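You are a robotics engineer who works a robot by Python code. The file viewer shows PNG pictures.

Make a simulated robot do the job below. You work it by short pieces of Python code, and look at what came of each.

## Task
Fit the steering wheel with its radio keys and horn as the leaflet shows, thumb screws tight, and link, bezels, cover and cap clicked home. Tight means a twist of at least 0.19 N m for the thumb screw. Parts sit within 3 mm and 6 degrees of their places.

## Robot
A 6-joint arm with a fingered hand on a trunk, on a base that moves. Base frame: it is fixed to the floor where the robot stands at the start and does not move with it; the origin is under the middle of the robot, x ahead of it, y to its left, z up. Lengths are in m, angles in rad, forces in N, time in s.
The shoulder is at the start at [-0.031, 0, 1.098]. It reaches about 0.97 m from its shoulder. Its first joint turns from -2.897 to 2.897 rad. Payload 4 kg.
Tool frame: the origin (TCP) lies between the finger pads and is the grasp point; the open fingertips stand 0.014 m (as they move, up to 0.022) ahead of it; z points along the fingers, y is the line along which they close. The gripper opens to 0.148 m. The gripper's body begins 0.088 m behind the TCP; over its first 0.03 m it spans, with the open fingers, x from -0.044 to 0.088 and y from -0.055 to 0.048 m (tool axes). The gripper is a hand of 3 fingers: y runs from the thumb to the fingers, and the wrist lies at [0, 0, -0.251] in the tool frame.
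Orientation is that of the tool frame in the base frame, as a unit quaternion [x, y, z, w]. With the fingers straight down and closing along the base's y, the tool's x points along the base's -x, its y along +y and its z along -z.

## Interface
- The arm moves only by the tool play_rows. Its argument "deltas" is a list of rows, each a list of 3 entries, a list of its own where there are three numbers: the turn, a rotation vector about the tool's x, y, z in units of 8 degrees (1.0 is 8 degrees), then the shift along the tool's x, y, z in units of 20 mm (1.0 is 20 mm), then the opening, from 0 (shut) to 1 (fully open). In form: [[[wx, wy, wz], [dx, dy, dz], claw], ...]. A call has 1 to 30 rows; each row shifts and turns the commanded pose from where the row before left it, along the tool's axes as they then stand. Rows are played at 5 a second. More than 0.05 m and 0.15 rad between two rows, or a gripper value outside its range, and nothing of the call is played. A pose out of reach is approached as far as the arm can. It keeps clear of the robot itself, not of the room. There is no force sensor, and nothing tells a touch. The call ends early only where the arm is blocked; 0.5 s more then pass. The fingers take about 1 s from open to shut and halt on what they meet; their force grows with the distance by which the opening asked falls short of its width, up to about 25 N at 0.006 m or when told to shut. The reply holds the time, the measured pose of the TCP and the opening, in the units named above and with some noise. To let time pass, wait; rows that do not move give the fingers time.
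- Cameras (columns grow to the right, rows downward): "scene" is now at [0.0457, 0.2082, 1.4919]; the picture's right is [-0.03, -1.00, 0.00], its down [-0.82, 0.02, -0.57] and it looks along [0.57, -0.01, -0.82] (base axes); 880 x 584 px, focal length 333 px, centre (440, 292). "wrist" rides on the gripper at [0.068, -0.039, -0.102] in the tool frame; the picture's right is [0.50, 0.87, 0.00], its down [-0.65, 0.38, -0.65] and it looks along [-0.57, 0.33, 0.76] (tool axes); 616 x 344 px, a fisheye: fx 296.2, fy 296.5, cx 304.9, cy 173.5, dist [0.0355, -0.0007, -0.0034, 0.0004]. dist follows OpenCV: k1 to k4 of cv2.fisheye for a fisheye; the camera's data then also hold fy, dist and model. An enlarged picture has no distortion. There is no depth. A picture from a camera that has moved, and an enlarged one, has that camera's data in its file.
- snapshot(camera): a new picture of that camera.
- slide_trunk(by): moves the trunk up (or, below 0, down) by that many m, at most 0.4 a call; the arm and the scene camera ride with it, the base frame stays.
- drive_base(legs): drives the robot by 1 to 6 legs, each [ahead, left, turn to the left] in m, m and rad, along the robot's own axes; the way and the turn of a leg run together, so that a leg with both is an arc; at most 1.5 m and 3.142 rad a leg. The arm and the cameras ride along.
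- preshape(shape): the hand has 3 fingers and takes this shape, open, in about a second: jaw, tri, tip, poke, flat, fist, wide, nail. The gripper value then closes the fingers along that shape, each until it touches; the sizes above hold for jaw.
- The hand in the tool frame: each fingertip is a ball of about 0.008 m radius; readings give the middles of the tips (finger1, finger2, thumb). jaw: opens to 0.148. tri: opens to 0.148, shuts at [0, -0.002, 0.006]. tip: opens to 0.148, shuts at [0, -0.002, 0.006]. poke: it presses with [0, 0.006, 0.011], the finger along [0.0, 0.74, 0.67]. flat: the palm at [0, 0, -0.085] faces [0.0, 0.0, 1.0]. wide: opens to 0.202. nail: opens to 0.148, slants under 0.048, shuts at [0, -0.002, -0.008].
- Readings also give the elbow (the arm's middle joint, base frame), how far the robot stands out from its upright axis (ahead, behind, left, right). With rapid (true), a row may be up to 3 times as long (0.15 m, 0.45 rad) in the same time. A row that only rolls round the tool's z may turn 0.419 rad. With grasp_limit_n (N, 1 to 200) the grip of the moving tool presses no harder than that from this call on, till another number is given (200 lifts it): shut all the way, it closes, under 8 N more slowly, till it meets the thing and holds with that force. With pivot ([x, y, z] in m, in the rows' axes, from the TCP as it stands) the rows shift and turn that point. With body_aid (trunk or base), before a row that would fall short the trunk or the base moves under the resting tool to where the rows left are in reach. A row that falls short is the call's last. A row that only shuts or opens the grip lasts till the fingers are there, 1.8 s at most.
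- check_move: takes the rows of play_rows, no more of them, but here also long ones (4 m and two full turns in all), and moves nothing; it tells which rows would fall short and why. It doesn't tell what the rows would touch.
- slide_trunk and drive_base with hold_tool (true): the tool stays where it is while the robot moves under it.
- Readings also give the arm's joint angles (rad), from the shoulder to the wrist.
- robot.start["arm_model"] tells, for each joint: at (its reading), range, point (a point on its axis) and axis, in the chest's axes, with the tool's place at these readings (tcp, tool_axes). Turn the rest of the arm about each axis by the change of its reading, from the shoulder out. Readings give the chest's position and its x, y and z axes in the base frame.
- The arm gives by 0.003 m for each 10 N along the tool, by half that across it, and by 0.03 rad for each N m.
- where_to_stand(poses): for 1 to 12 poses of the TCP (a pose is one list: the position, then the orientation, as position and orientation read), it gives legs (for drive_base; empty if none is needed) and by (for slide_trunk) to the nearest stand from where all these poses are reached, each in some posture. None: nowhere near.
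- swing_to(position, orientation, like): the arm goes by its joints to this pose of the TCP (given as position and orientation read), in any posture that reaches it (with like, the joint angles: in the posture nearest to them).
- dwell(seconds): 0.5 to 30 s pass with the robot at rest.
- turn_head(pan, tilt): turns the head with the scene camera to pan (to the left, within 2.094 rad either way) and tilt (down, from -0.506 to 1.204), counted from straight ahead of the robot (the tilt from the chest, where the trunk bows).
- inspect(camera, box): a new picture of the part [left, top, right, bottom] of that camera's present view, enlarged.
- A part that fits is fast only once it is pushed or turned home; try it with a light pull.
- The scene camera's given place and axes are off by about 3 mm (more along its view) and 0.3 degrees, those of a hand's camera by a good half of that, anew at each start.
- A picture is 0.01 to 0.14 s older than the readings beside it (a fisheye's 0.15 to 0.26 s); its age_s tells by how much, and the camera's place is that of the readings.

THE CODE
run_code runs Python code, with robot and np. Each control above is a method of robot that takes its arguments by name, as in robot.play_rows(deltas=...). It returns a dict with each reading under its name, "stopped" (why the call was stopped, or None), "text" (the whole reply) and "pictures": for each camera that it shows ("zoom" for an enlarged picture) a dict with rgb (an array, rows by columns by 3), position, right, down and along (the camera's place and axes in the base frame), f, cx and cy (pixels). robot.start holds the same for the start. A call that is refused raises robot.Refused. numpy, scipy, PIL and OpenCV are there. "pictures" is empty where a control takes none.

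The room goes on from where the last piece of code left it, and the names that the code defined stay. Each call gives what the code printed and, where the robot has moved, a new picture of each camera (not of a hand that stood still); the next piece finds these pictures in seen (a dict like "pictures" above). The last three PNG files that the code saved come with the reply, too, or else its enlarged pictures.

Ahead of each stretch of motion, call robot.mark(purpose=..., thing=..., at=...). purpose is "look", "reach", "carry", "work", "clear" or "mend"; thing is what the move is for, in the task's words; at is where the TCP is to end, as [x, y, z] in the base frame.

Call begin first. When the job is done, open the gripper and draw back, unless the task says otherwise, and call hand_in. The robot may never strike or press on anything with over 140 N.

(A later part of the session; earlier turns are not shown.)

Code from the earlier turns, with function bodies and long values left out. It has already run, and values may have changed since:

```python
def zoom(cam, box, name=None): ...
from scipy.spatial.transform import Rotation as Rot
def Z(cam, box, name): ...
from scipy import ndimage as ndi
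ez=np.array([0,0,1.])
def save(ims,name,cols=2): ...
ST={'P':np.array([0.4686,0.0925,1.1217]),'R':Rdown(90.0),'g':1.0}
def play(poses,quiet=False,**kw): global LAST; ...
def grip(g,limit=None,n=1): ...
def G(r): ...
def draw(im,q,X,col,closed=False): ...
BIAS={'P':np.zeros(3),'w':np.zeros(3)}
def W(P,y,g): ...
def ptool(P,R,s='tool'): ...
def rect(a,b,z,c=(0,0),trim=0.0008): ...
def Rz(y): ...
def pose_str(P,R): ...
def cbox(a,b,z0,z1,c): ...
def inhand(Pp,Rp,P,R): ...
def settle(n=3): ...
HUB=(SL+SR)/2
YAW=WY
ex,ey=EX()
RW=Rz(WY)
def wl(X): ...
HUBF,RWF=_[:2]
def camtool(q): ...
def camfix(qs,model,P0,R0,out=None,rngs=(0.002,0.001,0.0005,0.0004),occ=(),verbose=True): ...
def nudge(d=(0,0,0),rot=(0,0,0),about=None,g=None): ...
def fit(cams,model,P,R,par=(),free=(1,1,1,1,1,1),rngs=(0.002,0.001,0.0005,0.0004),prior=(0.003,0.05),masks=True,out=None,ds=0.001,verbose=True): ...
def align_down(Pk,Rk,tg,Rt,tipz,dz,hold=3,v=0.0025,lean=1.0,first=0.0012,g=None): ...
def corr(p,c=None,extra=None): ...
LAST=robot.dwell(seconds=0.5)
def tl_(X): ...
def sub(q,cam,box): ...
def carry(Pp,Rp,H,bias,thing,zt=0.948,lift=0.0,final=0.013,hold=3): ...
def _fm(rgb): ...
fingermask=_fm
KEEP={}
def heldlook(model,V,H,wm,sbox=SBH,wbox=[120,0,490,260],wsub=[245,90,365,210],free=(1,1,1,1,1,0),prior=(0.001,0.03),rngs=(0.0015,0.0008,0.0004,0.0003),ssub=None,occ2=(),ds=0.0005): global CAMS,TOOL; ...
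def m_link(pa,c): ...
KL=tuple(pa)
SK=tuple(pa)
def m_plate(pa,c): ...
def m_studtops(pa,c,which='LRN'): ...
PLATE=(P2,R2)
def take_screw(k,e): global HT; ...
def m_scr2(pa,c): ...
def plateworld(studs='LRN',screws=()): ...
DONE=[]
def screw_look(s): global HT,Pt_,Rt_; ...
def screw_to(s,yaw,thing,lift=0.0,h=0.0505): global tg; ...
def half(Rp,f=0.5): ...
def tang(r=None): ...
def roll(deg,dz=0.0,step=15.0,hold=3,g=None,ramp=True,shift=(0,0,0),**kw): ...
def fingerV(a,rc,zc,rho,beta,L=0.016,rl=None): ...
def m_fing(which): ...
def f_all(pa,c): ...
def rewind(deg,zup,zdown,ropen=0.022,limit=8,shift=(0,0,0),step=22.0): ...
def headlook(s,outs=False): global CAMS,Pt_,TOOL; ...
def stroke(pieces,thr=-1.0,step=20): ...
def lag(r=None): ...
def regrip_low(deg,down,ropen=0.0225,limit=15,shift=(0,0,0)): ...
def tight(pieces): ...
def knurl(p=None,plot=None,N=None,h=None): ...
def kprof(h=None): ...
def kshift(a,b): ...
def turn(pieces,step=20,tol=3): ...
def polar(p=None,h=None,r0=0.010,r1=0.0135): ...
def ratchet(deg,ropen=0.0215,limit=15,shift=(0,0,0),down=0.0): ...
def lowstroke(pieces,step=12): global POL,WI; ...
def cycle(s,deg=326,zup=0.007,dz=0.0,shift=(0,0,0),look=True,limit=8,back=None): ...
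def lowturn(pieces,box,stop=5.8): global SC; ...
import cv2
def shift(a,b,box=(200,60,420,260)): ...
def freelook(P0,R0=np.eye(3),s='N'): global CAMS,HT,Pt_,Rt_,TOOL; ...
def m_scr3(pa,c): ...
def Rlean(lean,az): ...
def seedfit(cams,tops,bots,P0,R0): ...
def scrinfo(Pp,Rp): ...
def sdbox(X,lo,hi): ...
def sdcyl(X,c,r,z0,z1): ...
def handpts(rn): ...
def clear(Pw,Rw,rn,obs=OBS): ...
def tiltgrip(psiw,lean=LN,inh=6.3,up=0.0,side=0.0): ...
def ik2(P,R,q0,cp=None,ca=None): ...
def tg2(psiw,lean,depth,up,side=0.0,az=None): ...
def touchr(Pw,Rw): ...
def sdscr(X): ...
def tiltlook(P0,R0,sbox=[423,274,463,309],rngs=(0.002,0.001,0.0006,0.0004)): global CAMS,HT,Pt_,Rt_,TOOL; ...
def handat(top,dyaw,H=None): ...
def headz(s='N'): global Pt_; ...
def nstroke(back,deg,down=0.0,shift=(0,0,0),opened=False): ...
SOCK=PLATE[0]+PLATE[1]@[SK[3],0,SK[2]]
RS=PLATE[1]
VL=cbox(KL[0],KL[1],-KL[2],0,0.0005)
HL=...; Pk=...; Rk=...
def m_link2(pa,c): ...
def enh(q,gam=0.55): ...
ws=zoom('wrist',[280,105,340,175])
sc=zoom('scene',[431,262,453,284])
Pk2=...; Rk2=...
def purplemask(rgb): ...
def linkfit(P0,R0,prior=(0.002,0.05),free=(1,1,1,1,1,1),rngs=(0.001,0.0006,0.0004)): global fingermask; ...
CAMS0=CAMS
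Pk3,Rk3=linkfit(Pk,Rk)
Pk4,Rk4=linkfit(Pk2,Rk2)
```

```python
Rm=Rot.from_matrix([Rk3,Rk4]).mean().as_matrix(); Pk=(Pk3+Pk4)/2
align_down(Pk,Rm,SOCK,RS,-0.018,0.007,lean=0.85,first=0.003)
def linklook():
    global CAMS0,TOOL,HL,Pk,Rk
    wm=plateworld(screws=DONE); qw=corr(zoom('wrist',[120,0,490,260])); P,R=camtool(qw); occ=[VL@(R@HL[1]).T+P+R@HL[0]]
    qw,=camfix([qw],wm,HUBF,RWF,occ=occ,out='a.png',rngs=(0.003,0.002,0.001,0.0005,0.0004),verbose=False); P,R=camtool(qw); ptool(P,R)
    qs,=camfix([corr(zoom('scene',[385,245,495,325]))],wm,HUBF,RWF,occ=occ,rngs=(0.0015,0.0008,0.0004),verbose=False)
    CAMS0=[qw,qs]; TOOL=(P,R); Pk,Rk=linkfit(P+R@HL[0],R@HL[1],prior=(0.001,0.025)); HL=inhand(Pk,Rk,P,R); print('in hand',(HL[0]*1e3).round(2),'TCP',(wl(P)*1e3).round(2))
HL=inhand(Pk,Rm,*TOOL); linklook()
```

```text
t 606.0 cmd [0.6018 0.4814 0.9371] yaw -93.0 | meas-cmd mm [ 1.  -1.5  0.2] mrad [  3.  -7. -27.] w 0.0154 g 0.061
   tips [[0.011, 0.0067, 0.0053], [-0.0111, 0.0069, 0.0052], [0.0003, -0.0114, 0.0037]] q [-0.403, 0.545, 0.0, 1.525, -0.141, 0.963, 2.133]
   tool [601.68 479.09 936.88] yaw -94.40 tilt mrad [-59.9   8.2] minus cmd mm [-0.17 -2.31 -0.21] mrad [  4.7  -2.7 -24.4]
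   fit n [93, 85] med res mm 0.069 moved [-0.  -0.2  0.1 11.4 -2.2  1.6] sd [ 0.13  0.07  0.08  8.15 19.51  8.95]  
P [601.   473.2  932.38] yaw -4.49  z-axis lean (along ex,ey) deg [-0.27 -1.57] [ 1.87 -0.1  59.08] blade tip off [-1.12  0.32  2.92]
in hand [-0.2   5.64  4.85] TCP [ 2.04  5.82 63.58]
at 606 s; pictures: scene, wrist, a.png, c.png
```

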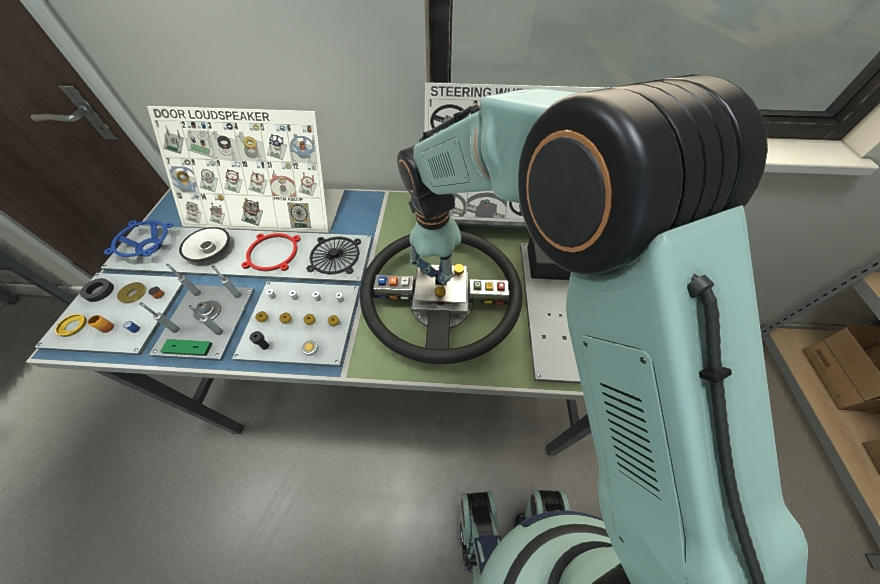

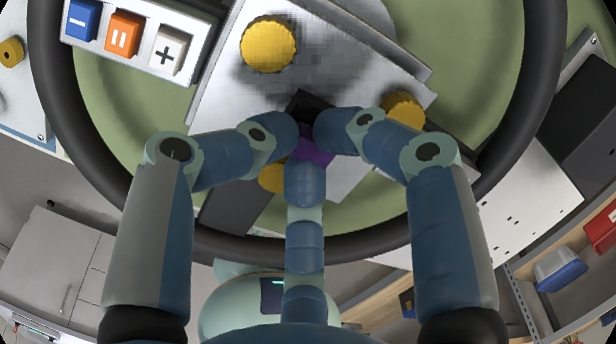

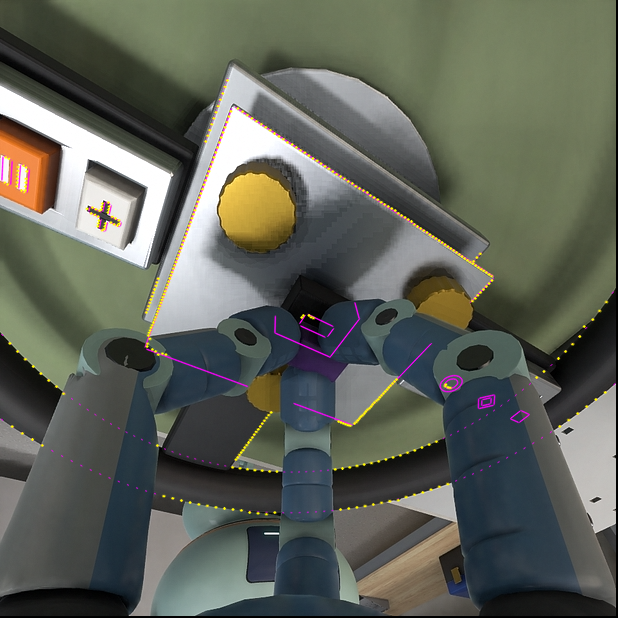

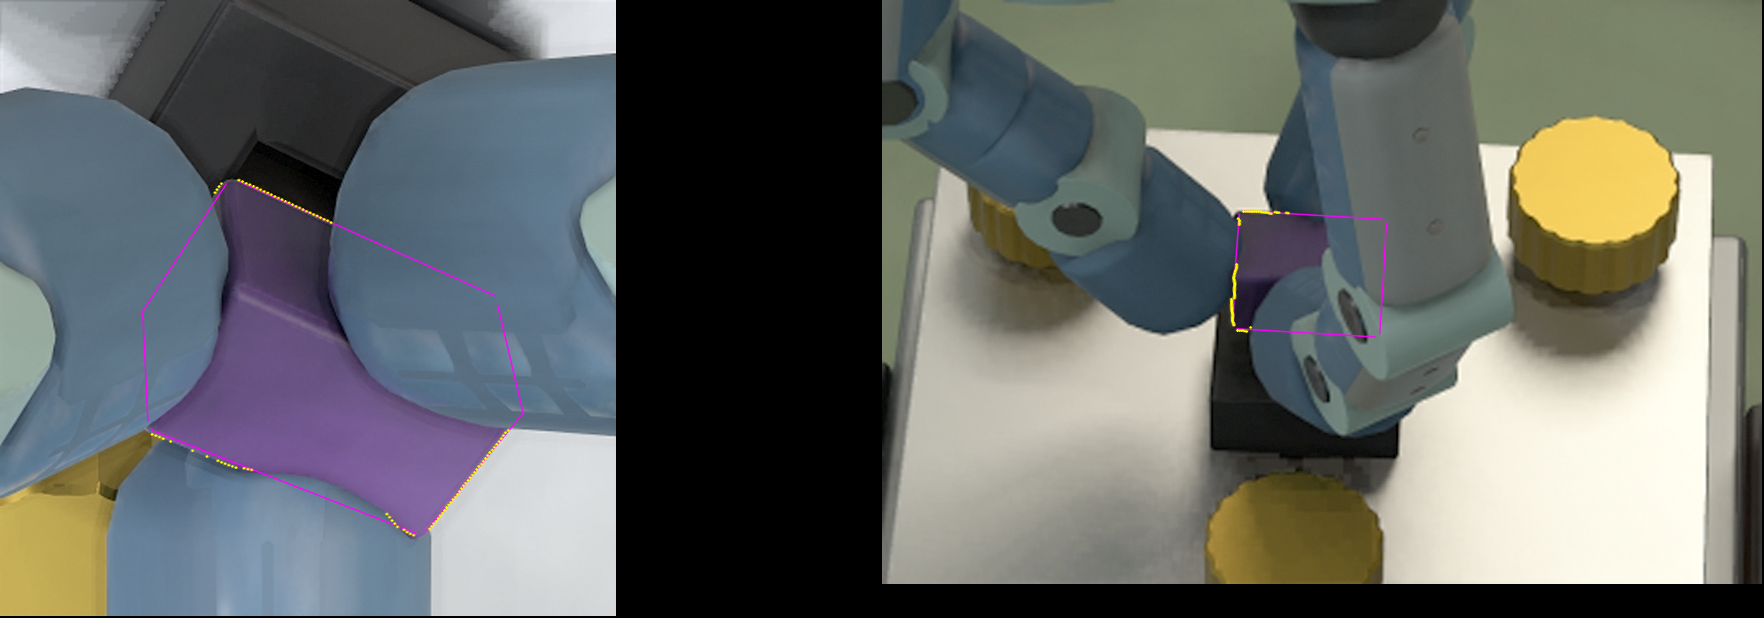

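```python
robot.mark(purpose='carry',thing='link',at=(TOOL[0]-ez*0.009).tolist())
tip=Pk+Rk@[0,0,-0.018]; d=RW.T@(SOCK-tip); 
a=nudge((d[0]+0.0001,d[1],-0.0008),rot=(-0.8,0,0),about=tip+(ST['P']-TOOL[0]))
play([a]+[(a[0]-ez*z,a[1],a[2]) for z in (0.0008,0.002,0.0034,0.0045,0.0045,0.0045,0.0045)])
linklook()
```

```text
t 607.7 cmd [0.6031 0.4813 0.9317] yaw -93.0 | meas-cmd mm [ 0.7 -2.3 -0.1] mrad [ -1.   2. -28.] w 0.0155 g 0.061
   tips [[0.011, 0.0067, 0.0053], [-0.0111, 0.0069, 0.0052], [0.0003, -0.0114, 0.0037]] q [-0.407, 0.564, 0.0, 1.506, -0.155, 0.981, 2.143]
   tool [603.03 478.83 932.29] yaw -94.36 tilt mrad [-76.8  17.5] minus cmd mm [-0.03 -2.45  0.58] mrad [  1.6   5.1 -24.3]
   fit n [93, 86] med res mm 0.057 moved [-0.1  0.   0.1 -3.7 -0.  -3.5] sd [ 0.13  0.07  0.07  7.88 19.29  8.22]  
P [602.17 472.91 927.96] yaw -4.68  z-axis lean (along ex,ey) deg [ 0.16 -0.35] [ 3.06 -0.29 54.66] blade tip off [-0.07 -0.25 -1.51]
in hand [-0.35  5.62  4.79] TCP [ 3.41  5.69 59.  ]
at 608 s; pictures: scene, wrist, a.png, c.png
```

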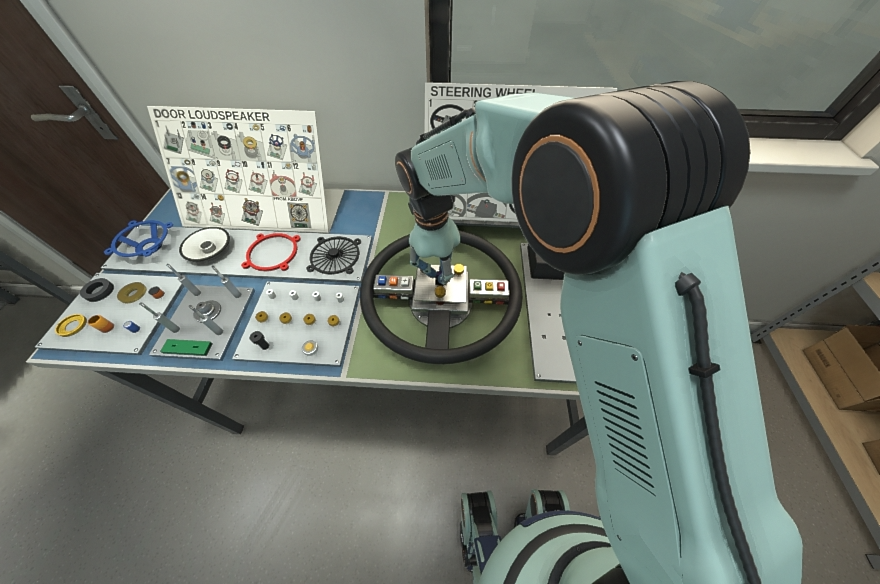

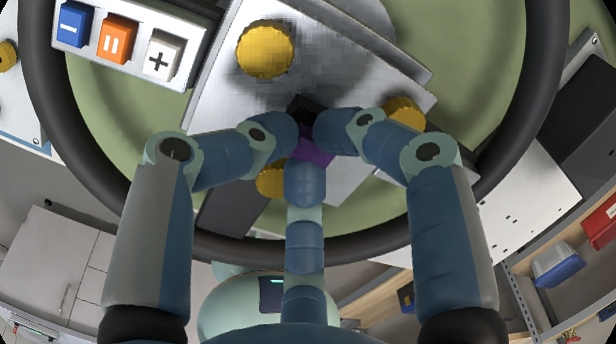

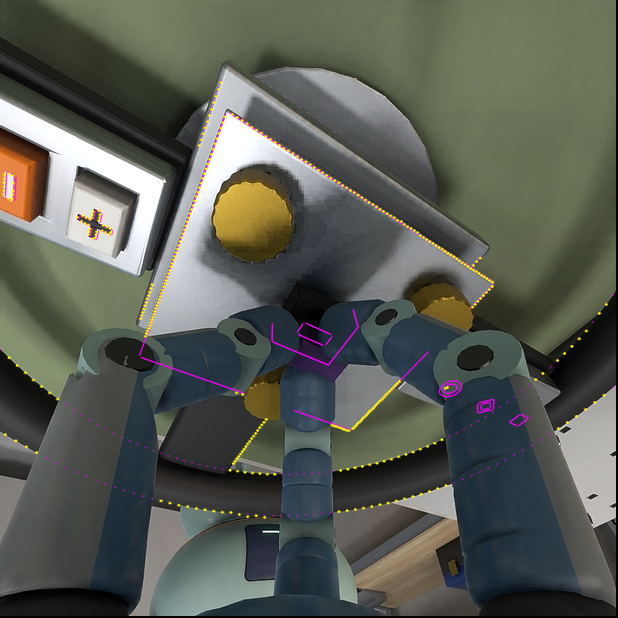

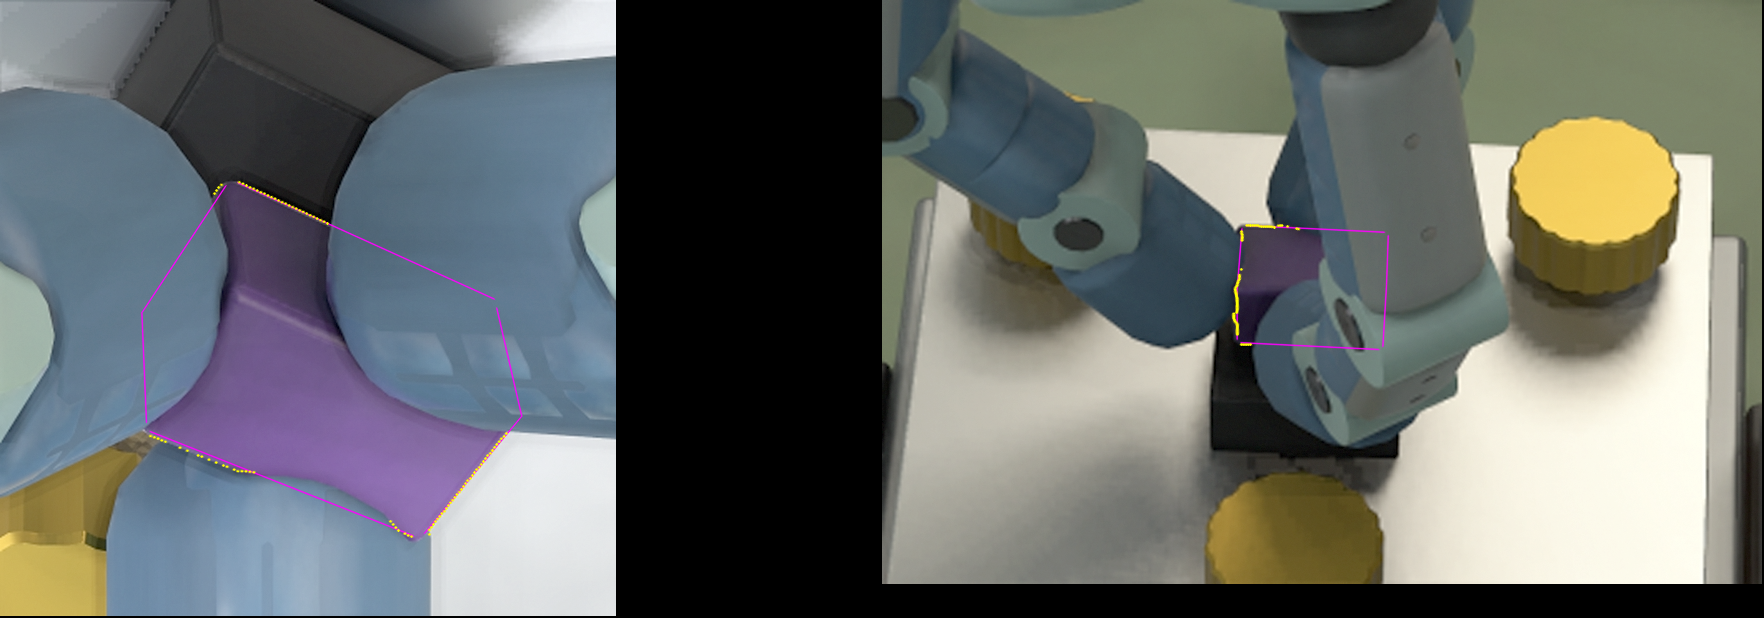

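```python
robot.mark(purpose='work',thing='link',at=(TOOL[0]-ez*0.0047).tolist())
play([nudge((0,0.0002,-z)) for z in (0.0012,0.0028,0.0042,0.005,0.005,0.005,0.005)])
linklook()
```

```text
t 609.2 cmd [0.6031 0.4815 0.9267] yaw -93.0 | meas-cmd mm [ 1.1 -1.9 -0.6] mrad [ -1.   2. -28.] w 0.0156 g 0.061
   tips [[0.011, 0.0067, 0.0053], [-0.0111, 0.0069, 0.0052], [0.0003, -0.0114, 0.0037]] q [-0.407, 0.571, 0.0, 1.51, -0.155, 0.97, 2.145]
   tool [603.03 478.97 927.5 ] yaw -94.33 tilt mrad [-77.1  17. ] minus cmd mm [-0.04 -2.52  0.79] mrad [  1.2   4.6 -23.7]
   fit n [98, 70] med res mm 0.071 moved [-0.1  0.1  0.4 -7.7 -6.4  5.8] sd [ 0.12  0.09  0.09  9.64 19.05 10.94]  
P [602.1  473.11 923.56] yaw -4.32  z-axis lean (along ex,ey) deg [-0.27  0.07] [ 2.97 -0.09 50.27] blade tip off [-0.02 -0.19 -5.9 ]
in hand [-0.44  5.59  4.4 ] TCP [ 3.4   5.82 54.21]
at 609 s; pictures: scene, wrist, a.png, c.png
```

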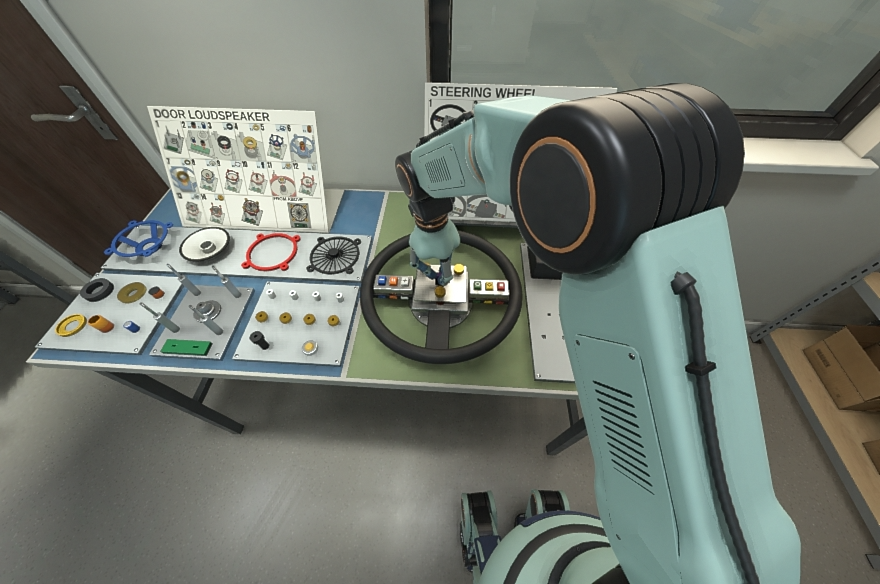

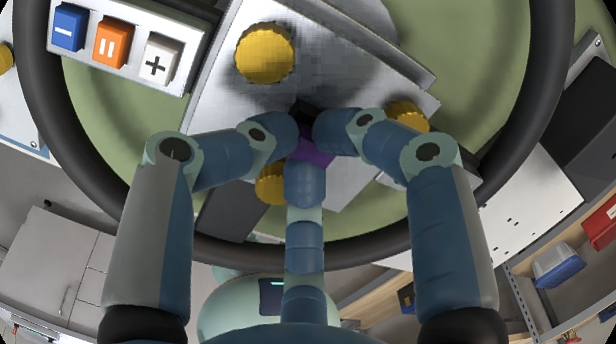

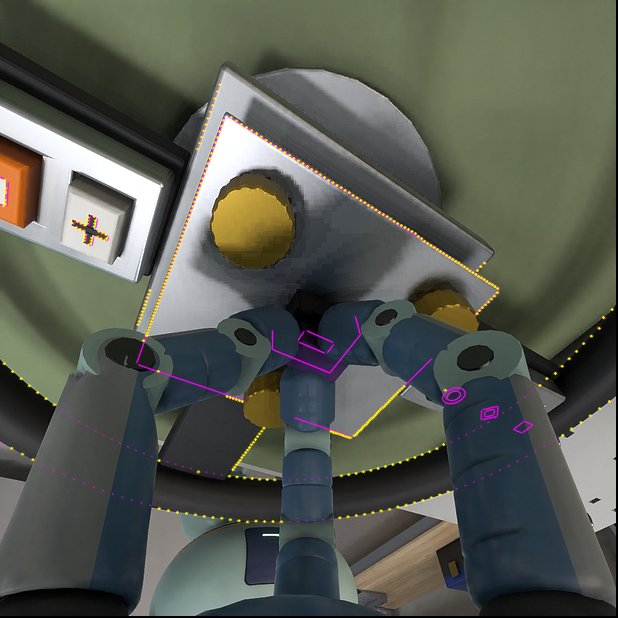

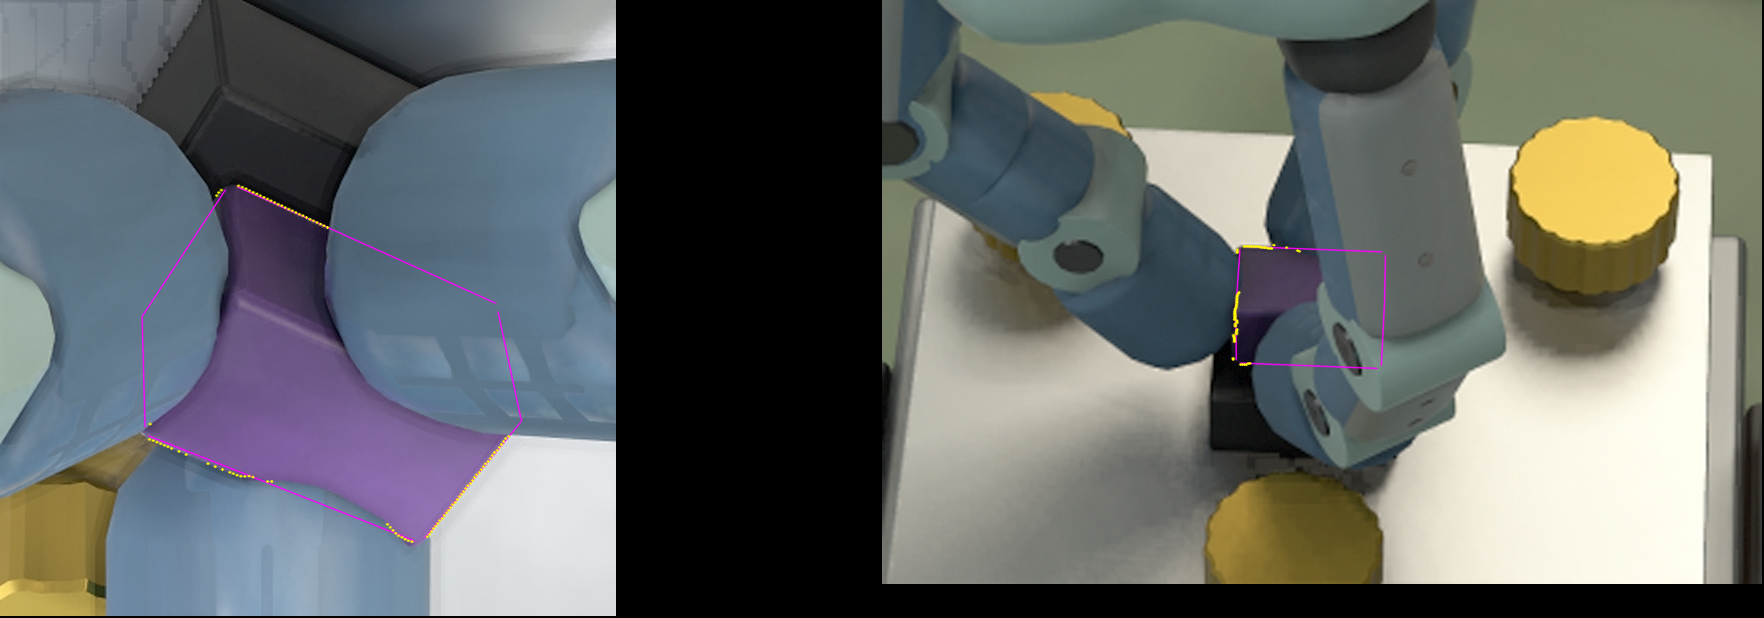

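```python
PN=ST['P'].copy()
play([nudge((0,0,-z)) for z in (0.0015,0.0033,0.005,0.005,0.005,0.005)])
linklook(); KEEP['l0']=zoom('scene',[429,262,455,288])
```

```text
t 610.5 cmd [0.6031 0.4815 0.9217] yaw -93.0 | meas-cmd mm [ 1.7 -1.2  3.5] mrad [  1.  -2. -28.] w 0.0131 g 0.061
   tips [[0.0092, 0.0008, 0.0021], [-0.0097, -0.0003, 0.0027], [0.0002, -0.0059, 0.0007]] q [-0.407, 0.576, 0.0, 1.508, -0.154, 0.963, 2.145]
   tool [604.06 480.64 925.69] yaw -94.37 tilt mrad [-74.1  14.1] minus cmd mm [ 0.98 -0.85  3.98] mrad [  4.3   1.7 -24.2]
   fit n [9, 0] med res mm 0.148 moved [ 0.2  0.2 -0.3  0.8 -0.6 -0.1] sd [ 0.59  0.45  0.74 24.76 24.84 24.88]  
P [603.36 475.02 921.43] yaw -4.36  z-axis lean (along ex,ey) deg [-0.45 -0.16] [ 4.06  1.91 48.14] blade tip off [ 1.13  1.89 -8.03]
in hand [-0.23  5.32  4.67] TCP [ 4.28  7.57 52.4 ]
at 611 s; pictures: scene, wrist, a.png, c.png
```

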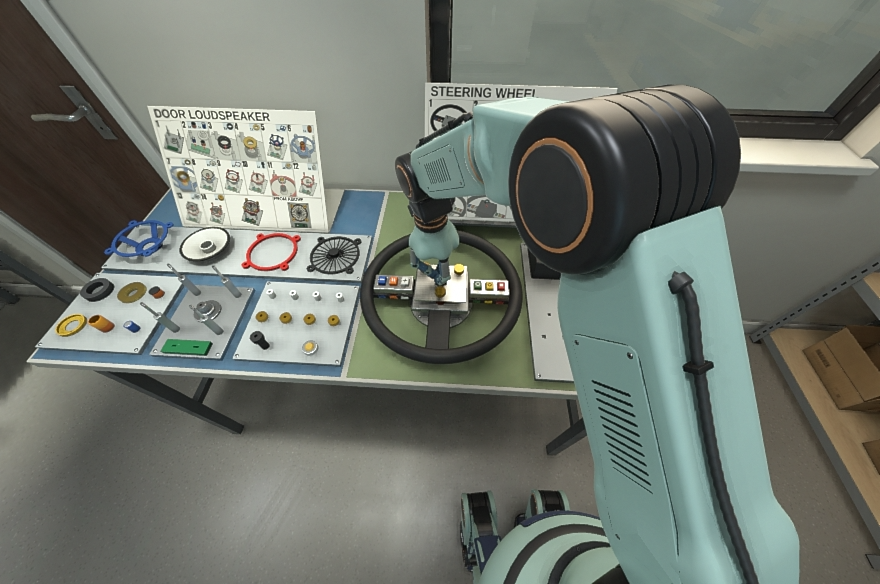

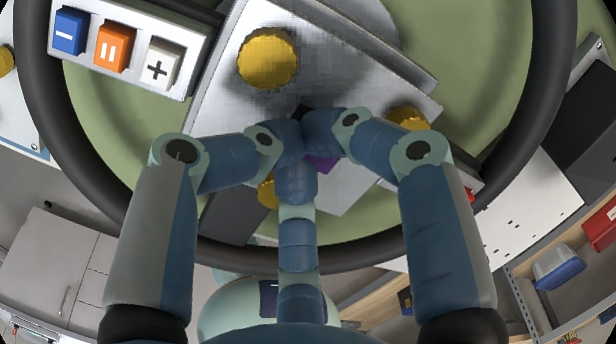

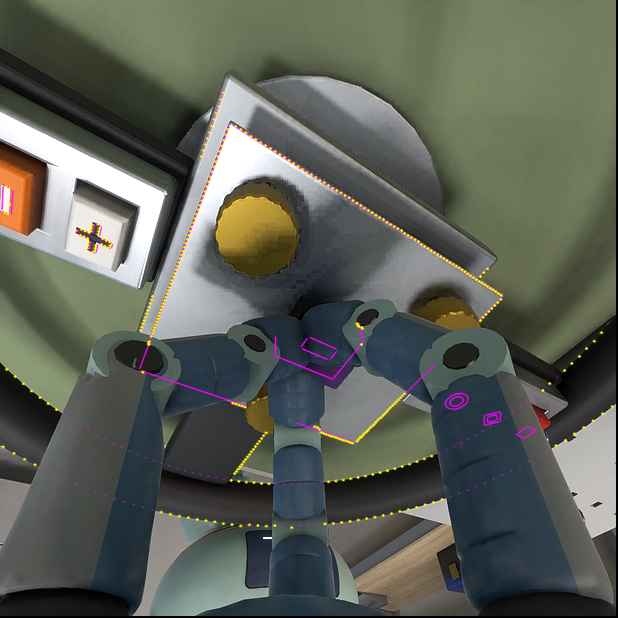

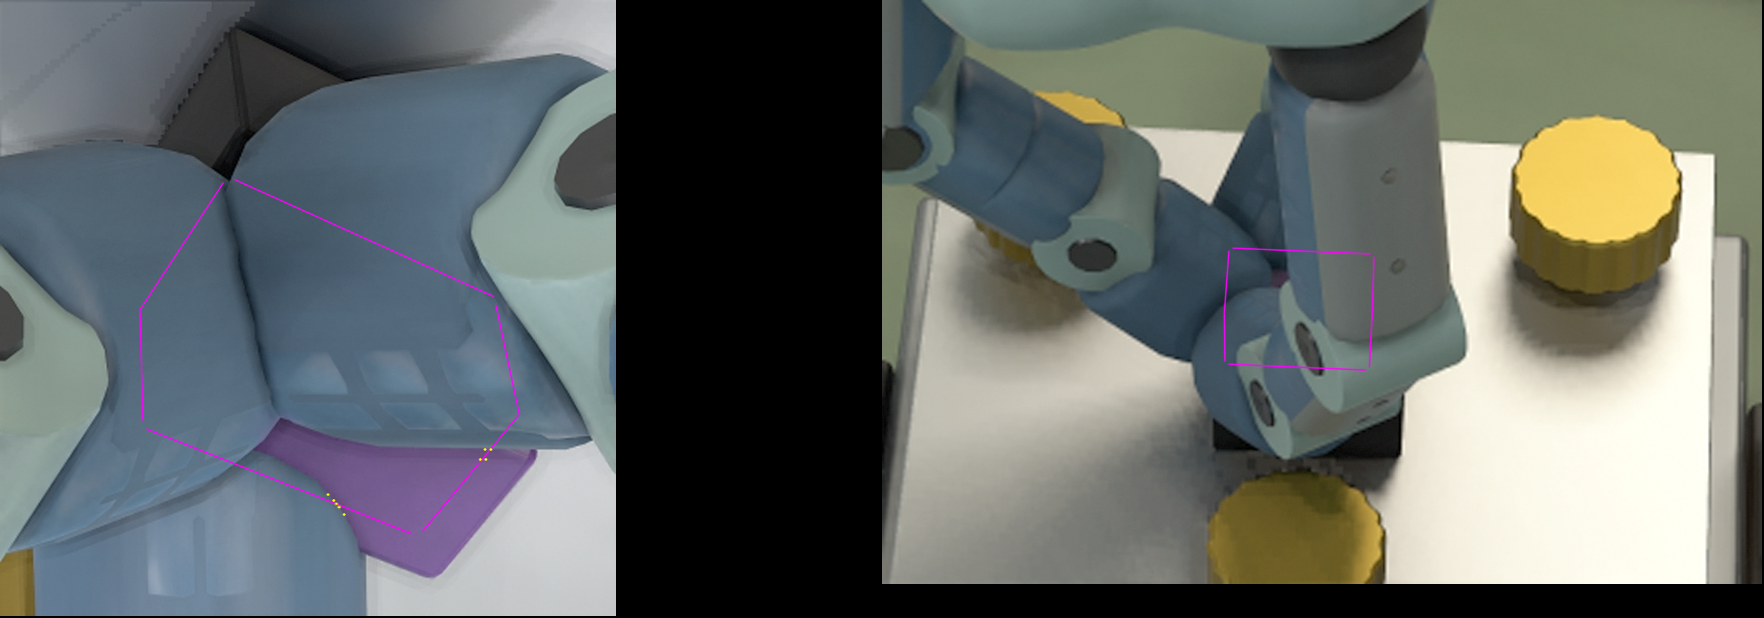

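```python
qs=[enh(sub(CAMS0[0],'wrist',[275,100,345,180]),0.7),enh(sub(CAMS0[1],'scene',[429,262,455,288]),0.7)]; ims=[]
for q in qs:
    im=q['rgb'].copy()
    for z,col in ((0.0499,(255,255,0)),(0.040,(0,255,0))):
        Pq=SOCK+ez*(z-wl(SOCK)[2])
        for a,b in rect(KL[0],KL[1],0,(0,0)): draw(im,q,np.array([a,b])@RS.T+Pq,col)
    ims.append(im)
save(ims,'a.png',2); Z('wrist',[225,70,385,210],'b'); Z('scene',[415,245,470,300],'c'); print(LAST['text'])
```

```text
time_s: 610.5
position: [0.6048, 0.4803, 0.9252]
orientation: [0.998, -0.04, -0.004, 0.039]
width: 0.0131
shape: jaw
fingertips: [[0.0092, 0.0008, 0.0021], [-0.0097, -0.0003, 0.0027], [0.0002, -0.0059, 0.0007]]
joint angles: [-0.407, 0.576, 0.0, 1.508, -0.154, 0.963, 2.145]
elbow: [0.3408, 0.3753, 1.3541]
joints allow a turn about the tool's z of: [0.873, -5.061]
trunk travel left (down, up): [-0.25, 0.067]
robot x, y, heading: [0.1098, 0.2794, -0.003]
stands out: [0.593, 0.293, 0.337, 0.26]
chest position: [0.0501, 0.2807, 1.103]
chest axes: [[0.9881, 0.0001, -0.1539], [-0.0001, 1.0, -0.0002], [0.1539, 0.0003, 0.9881]]
head pan, tilt: [-0.026, 0.963]
at 611 s; pictures: a.png, b.png, c.png
```

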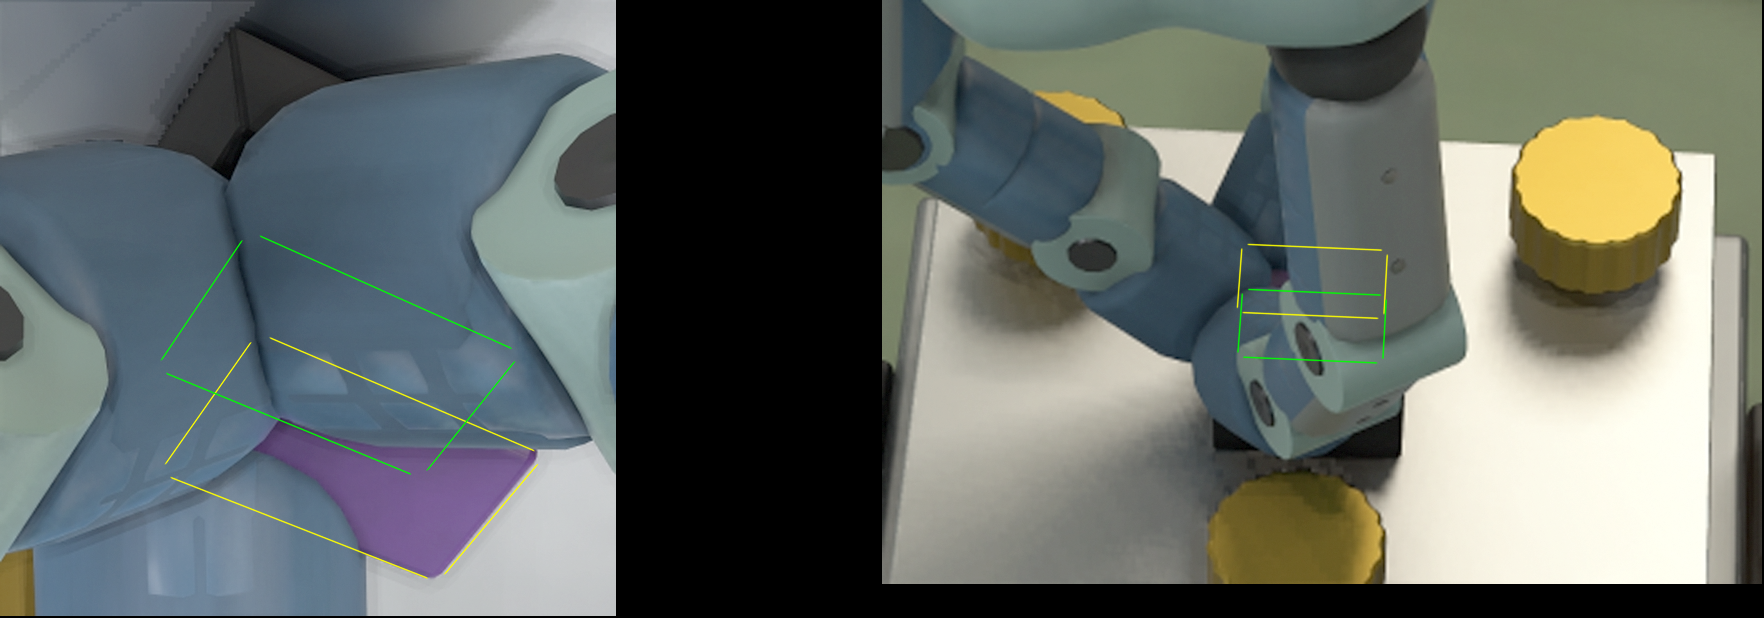

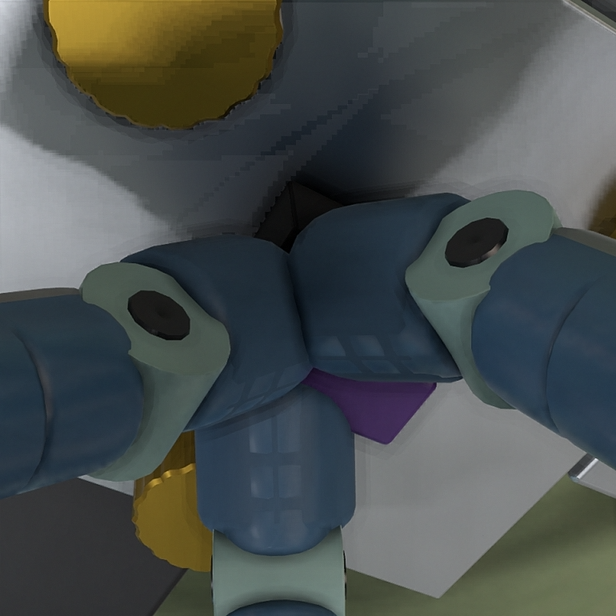

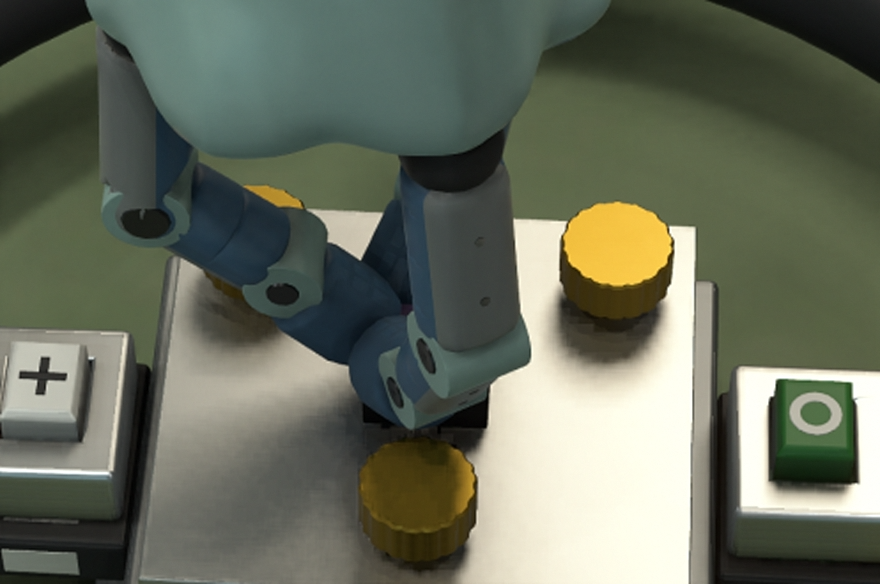

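```python
BIAS['P']=np.array([0.0,-0.0024,0.0003]); BIAS['w']=np.array([0.001,0.003,-0.024]); g=G(0.0192)
fin=W(np.r_[(SOCK+ey*0.0026)[:2],HUB[2]+0.0557],-90+YAW+0.4,g); P0,R0=ST['P'].copy(),ST['R'].copy(); rv=Rot.from_matrix(fin[1]@R0.T).as_rotvec(); print((fin[0]-P0)*1e3,np.degrees(rv))
ps=[(P0+ez*0.002,R0,ST['g']),(P0+ez*0.0045,R0,ST['g']),(P0+ez*0.0065,R0,G(0.016)),(P0+ez*0.0072,R0,g)]
A=ps[-1][0]; ps+=[(A+(fin[0]-A)*u,Rot.from_rotvec(rv*u).as_matrix()@R0,g) for u in (0.3,0.7,1,1,1,1)]
play(ps,grasp_limit_n=8)
LSEAT=SOCK+ez*KL[2]
def linklook2():
    global CAMS0,TOOL,Pk,Rk
    wm=plateworld(screws=DONE); qw=corr(zoom('wrist',[120,0,490,260])); occ=[VL@RS.T+LSEAT]
    qw,=camfix([qw],wm,HUBF,RWF,occ=occ,rngs=(0.003,0.002,0.001,0.0005,0.0004),verbose=False); P,R=camtool(qw); ptool(P,R)
    qs,=camfix([corr(zoom('scene',[385,245,495,325]))],wm,HUBF,RWF,occ=occ,rngs=(0.0015,0.0008,0.0004),verbose=False)
    CAMS0=[qw,qs]; TOOL=(P,R); Pk,Rk=linkfit(LSEAT,RS,prior=(0.002,0.05)); print('TCP',(wl(P)*1e3).round(2))
linklook2()
```

```text
[-0.6365 -3.2307  6.9795] [ 4.4526 -0.7812 -0.1104]
t 613.0 cmd [0.6024 0.4783 0.9287] yaw -93.1 | meas-cmd mm [ 0.9 -3.7 -0.4] mrad [ -3.  -1. -23.] w 0.0216 g 0.151
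   tips [[0.0174, 0.0092, 0.0065], [-0.0167, 0.0104, 0.0059], [0.0006, -0.0185, 0.0058]] q [-0.37, 0.536, 0.0, 1.566, -0.079, 0.895, 2.065]
   tool [602.59 474.93 928.89] yaw -94.40 tilt mrad [-1.3 -1.1] minus cmd mm [ 0.15 -3.33  0.2 ] mrad [ -0.3   1.9 -22.3]
   fit n [251, 251] med res mm 0.095 moved [ -0.7   0.   -0.2  -1.1 -33.3  -7.3] sd [ 0.09  0.03  0.04  5.3  14.63  4.35]  
P [601.54 473.3  923.03] yaw -4.91  z-axis lean (along ex,ey) deg [-1.9  -0.09] [ 2.39  0.05 49.74] blade tip off [-0.08  0.01 -6.42]
TCP [ 3.3   1.76 55.6 ]
at 613 s; pictures: scene, wrist, c.png
```

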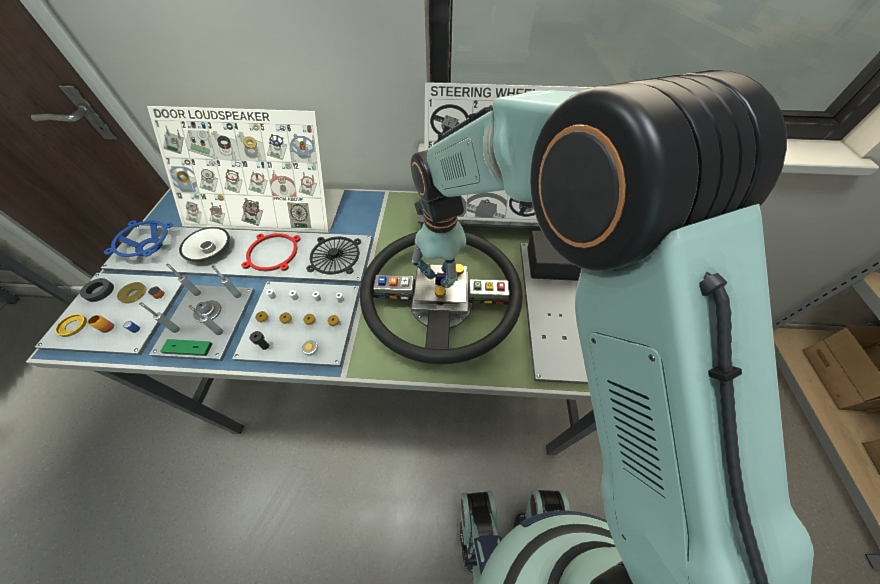

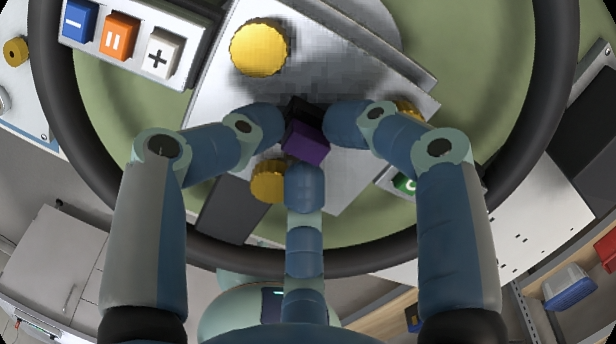

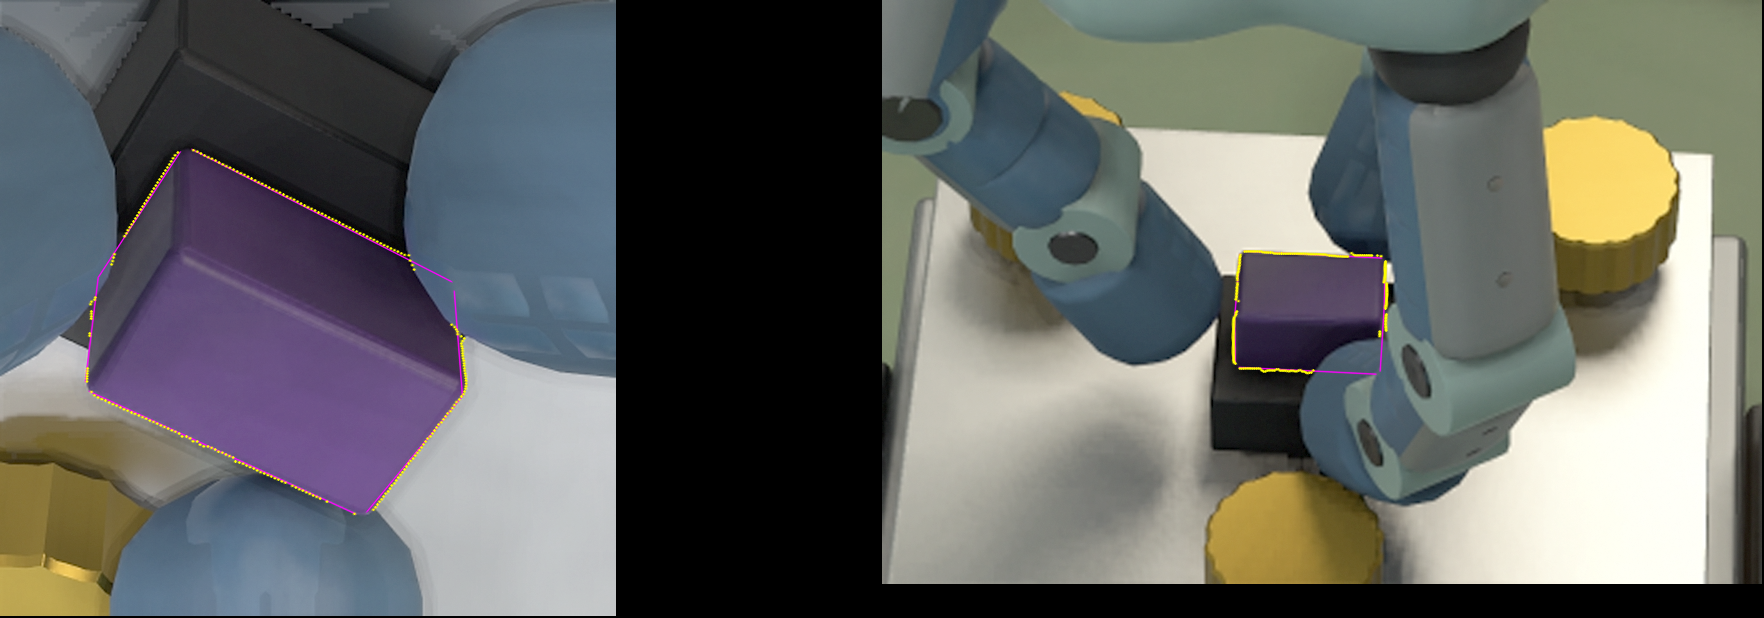

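```python
grip(G(0.0140),limit=4); play(settle(2))
s0=zoom('scene',[429,262,455,288]); w0=zoom('wrist',[275,100,345,180]); PN=ST['P'].copy()
play([nudge((0,0,0.0012)),nudge((0,0,0.0026))]+[nudge((0,0,0.0026))]*3)
s1=zoom('scene',[429,262,455,288]); w1=zoom('wrist',[275,100,345,180]); linklook2()
save([enh(s0,0.7)['rgb'],enh(s1,0.7)['rgb']],'a.png',2); save([enh(w0,0.7)['rgb'],enh(w1,0.7)['rgb']],'b.png',2)
```

```text
t 614.0 cmd [0.6024 0.4783 0.9287] yaw -93.1 | meas-cmd mm [ 0.6 -3.3 -0.7] mrad [ -3.  -1. -23.] w 0.0149 g 0.081
   tips [[0.0123, 0.0068, 0.0047], [-0.0121, 0.0072, 0.0061], [0.0006, -0.0144, 0.0062]] q [-0.372, 0.536, 0.0, 1.566, -0.079, 0.895, 2.066]
t 614.5 cmd [0.6024 0.4783 0.9287] yaw -93.1 | meas-cmd mm [ 0.6 -3.3 -0.6] mrad [ -3.  -1. -23.] w 0.0148 g 0.081
   tips [[0.0123, 0.0068, 0.0047], [-0.0121, 0.0072, 0.0061], [-0.0004, -0.014, 0.0062]] q [-0.372, 0.536, 0.0, 1.566, -0.079, 0.895, 2.066]
t 616.0 cmd [0.6024 0.4783 0.9313] yaw -93.1 | meas-cmd mm [ 1.2 -2.1 -1.5] mrad [ -3.  -1. -23.] w 0.0132 g 0.081
   tips [[0.0123, 0.0068, 0.0047], [-0.0121, 0.0072, 0.0061], [-0.0004, -0.014, 0.0062]] q [-0.372, 0.532, 0.0, 1.566, -0.077, 0.899, 2.066]
   tool [602.38 475.88 930.92] yaw -94.39 tilt mrad [-1.3 -1.1] minus cmd mm [-0.06 -2.37 -0.38] mrad [ -0.3   1.9 -22. ]
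   fit n [140, 91] med res mm 0.088 moved [ -0.6  -0.8  -0.8  84.3 -14.8   3.2] sd [ 0.11  0.09  0.06  8.85 18.59  6.14]  
P [601.64 472.44 922.46] yaw -4.34  z-axis lean (along ex,ey) deg [-0.42 -4.88] [ 2.57 -0.8  49.17] blade tip off [-0.38  0.66 -6.94]
TCP [ 3.02  2.69 57.62]
at 616 s; pictures: scene, wrist, c.png, a.png, b.png
```

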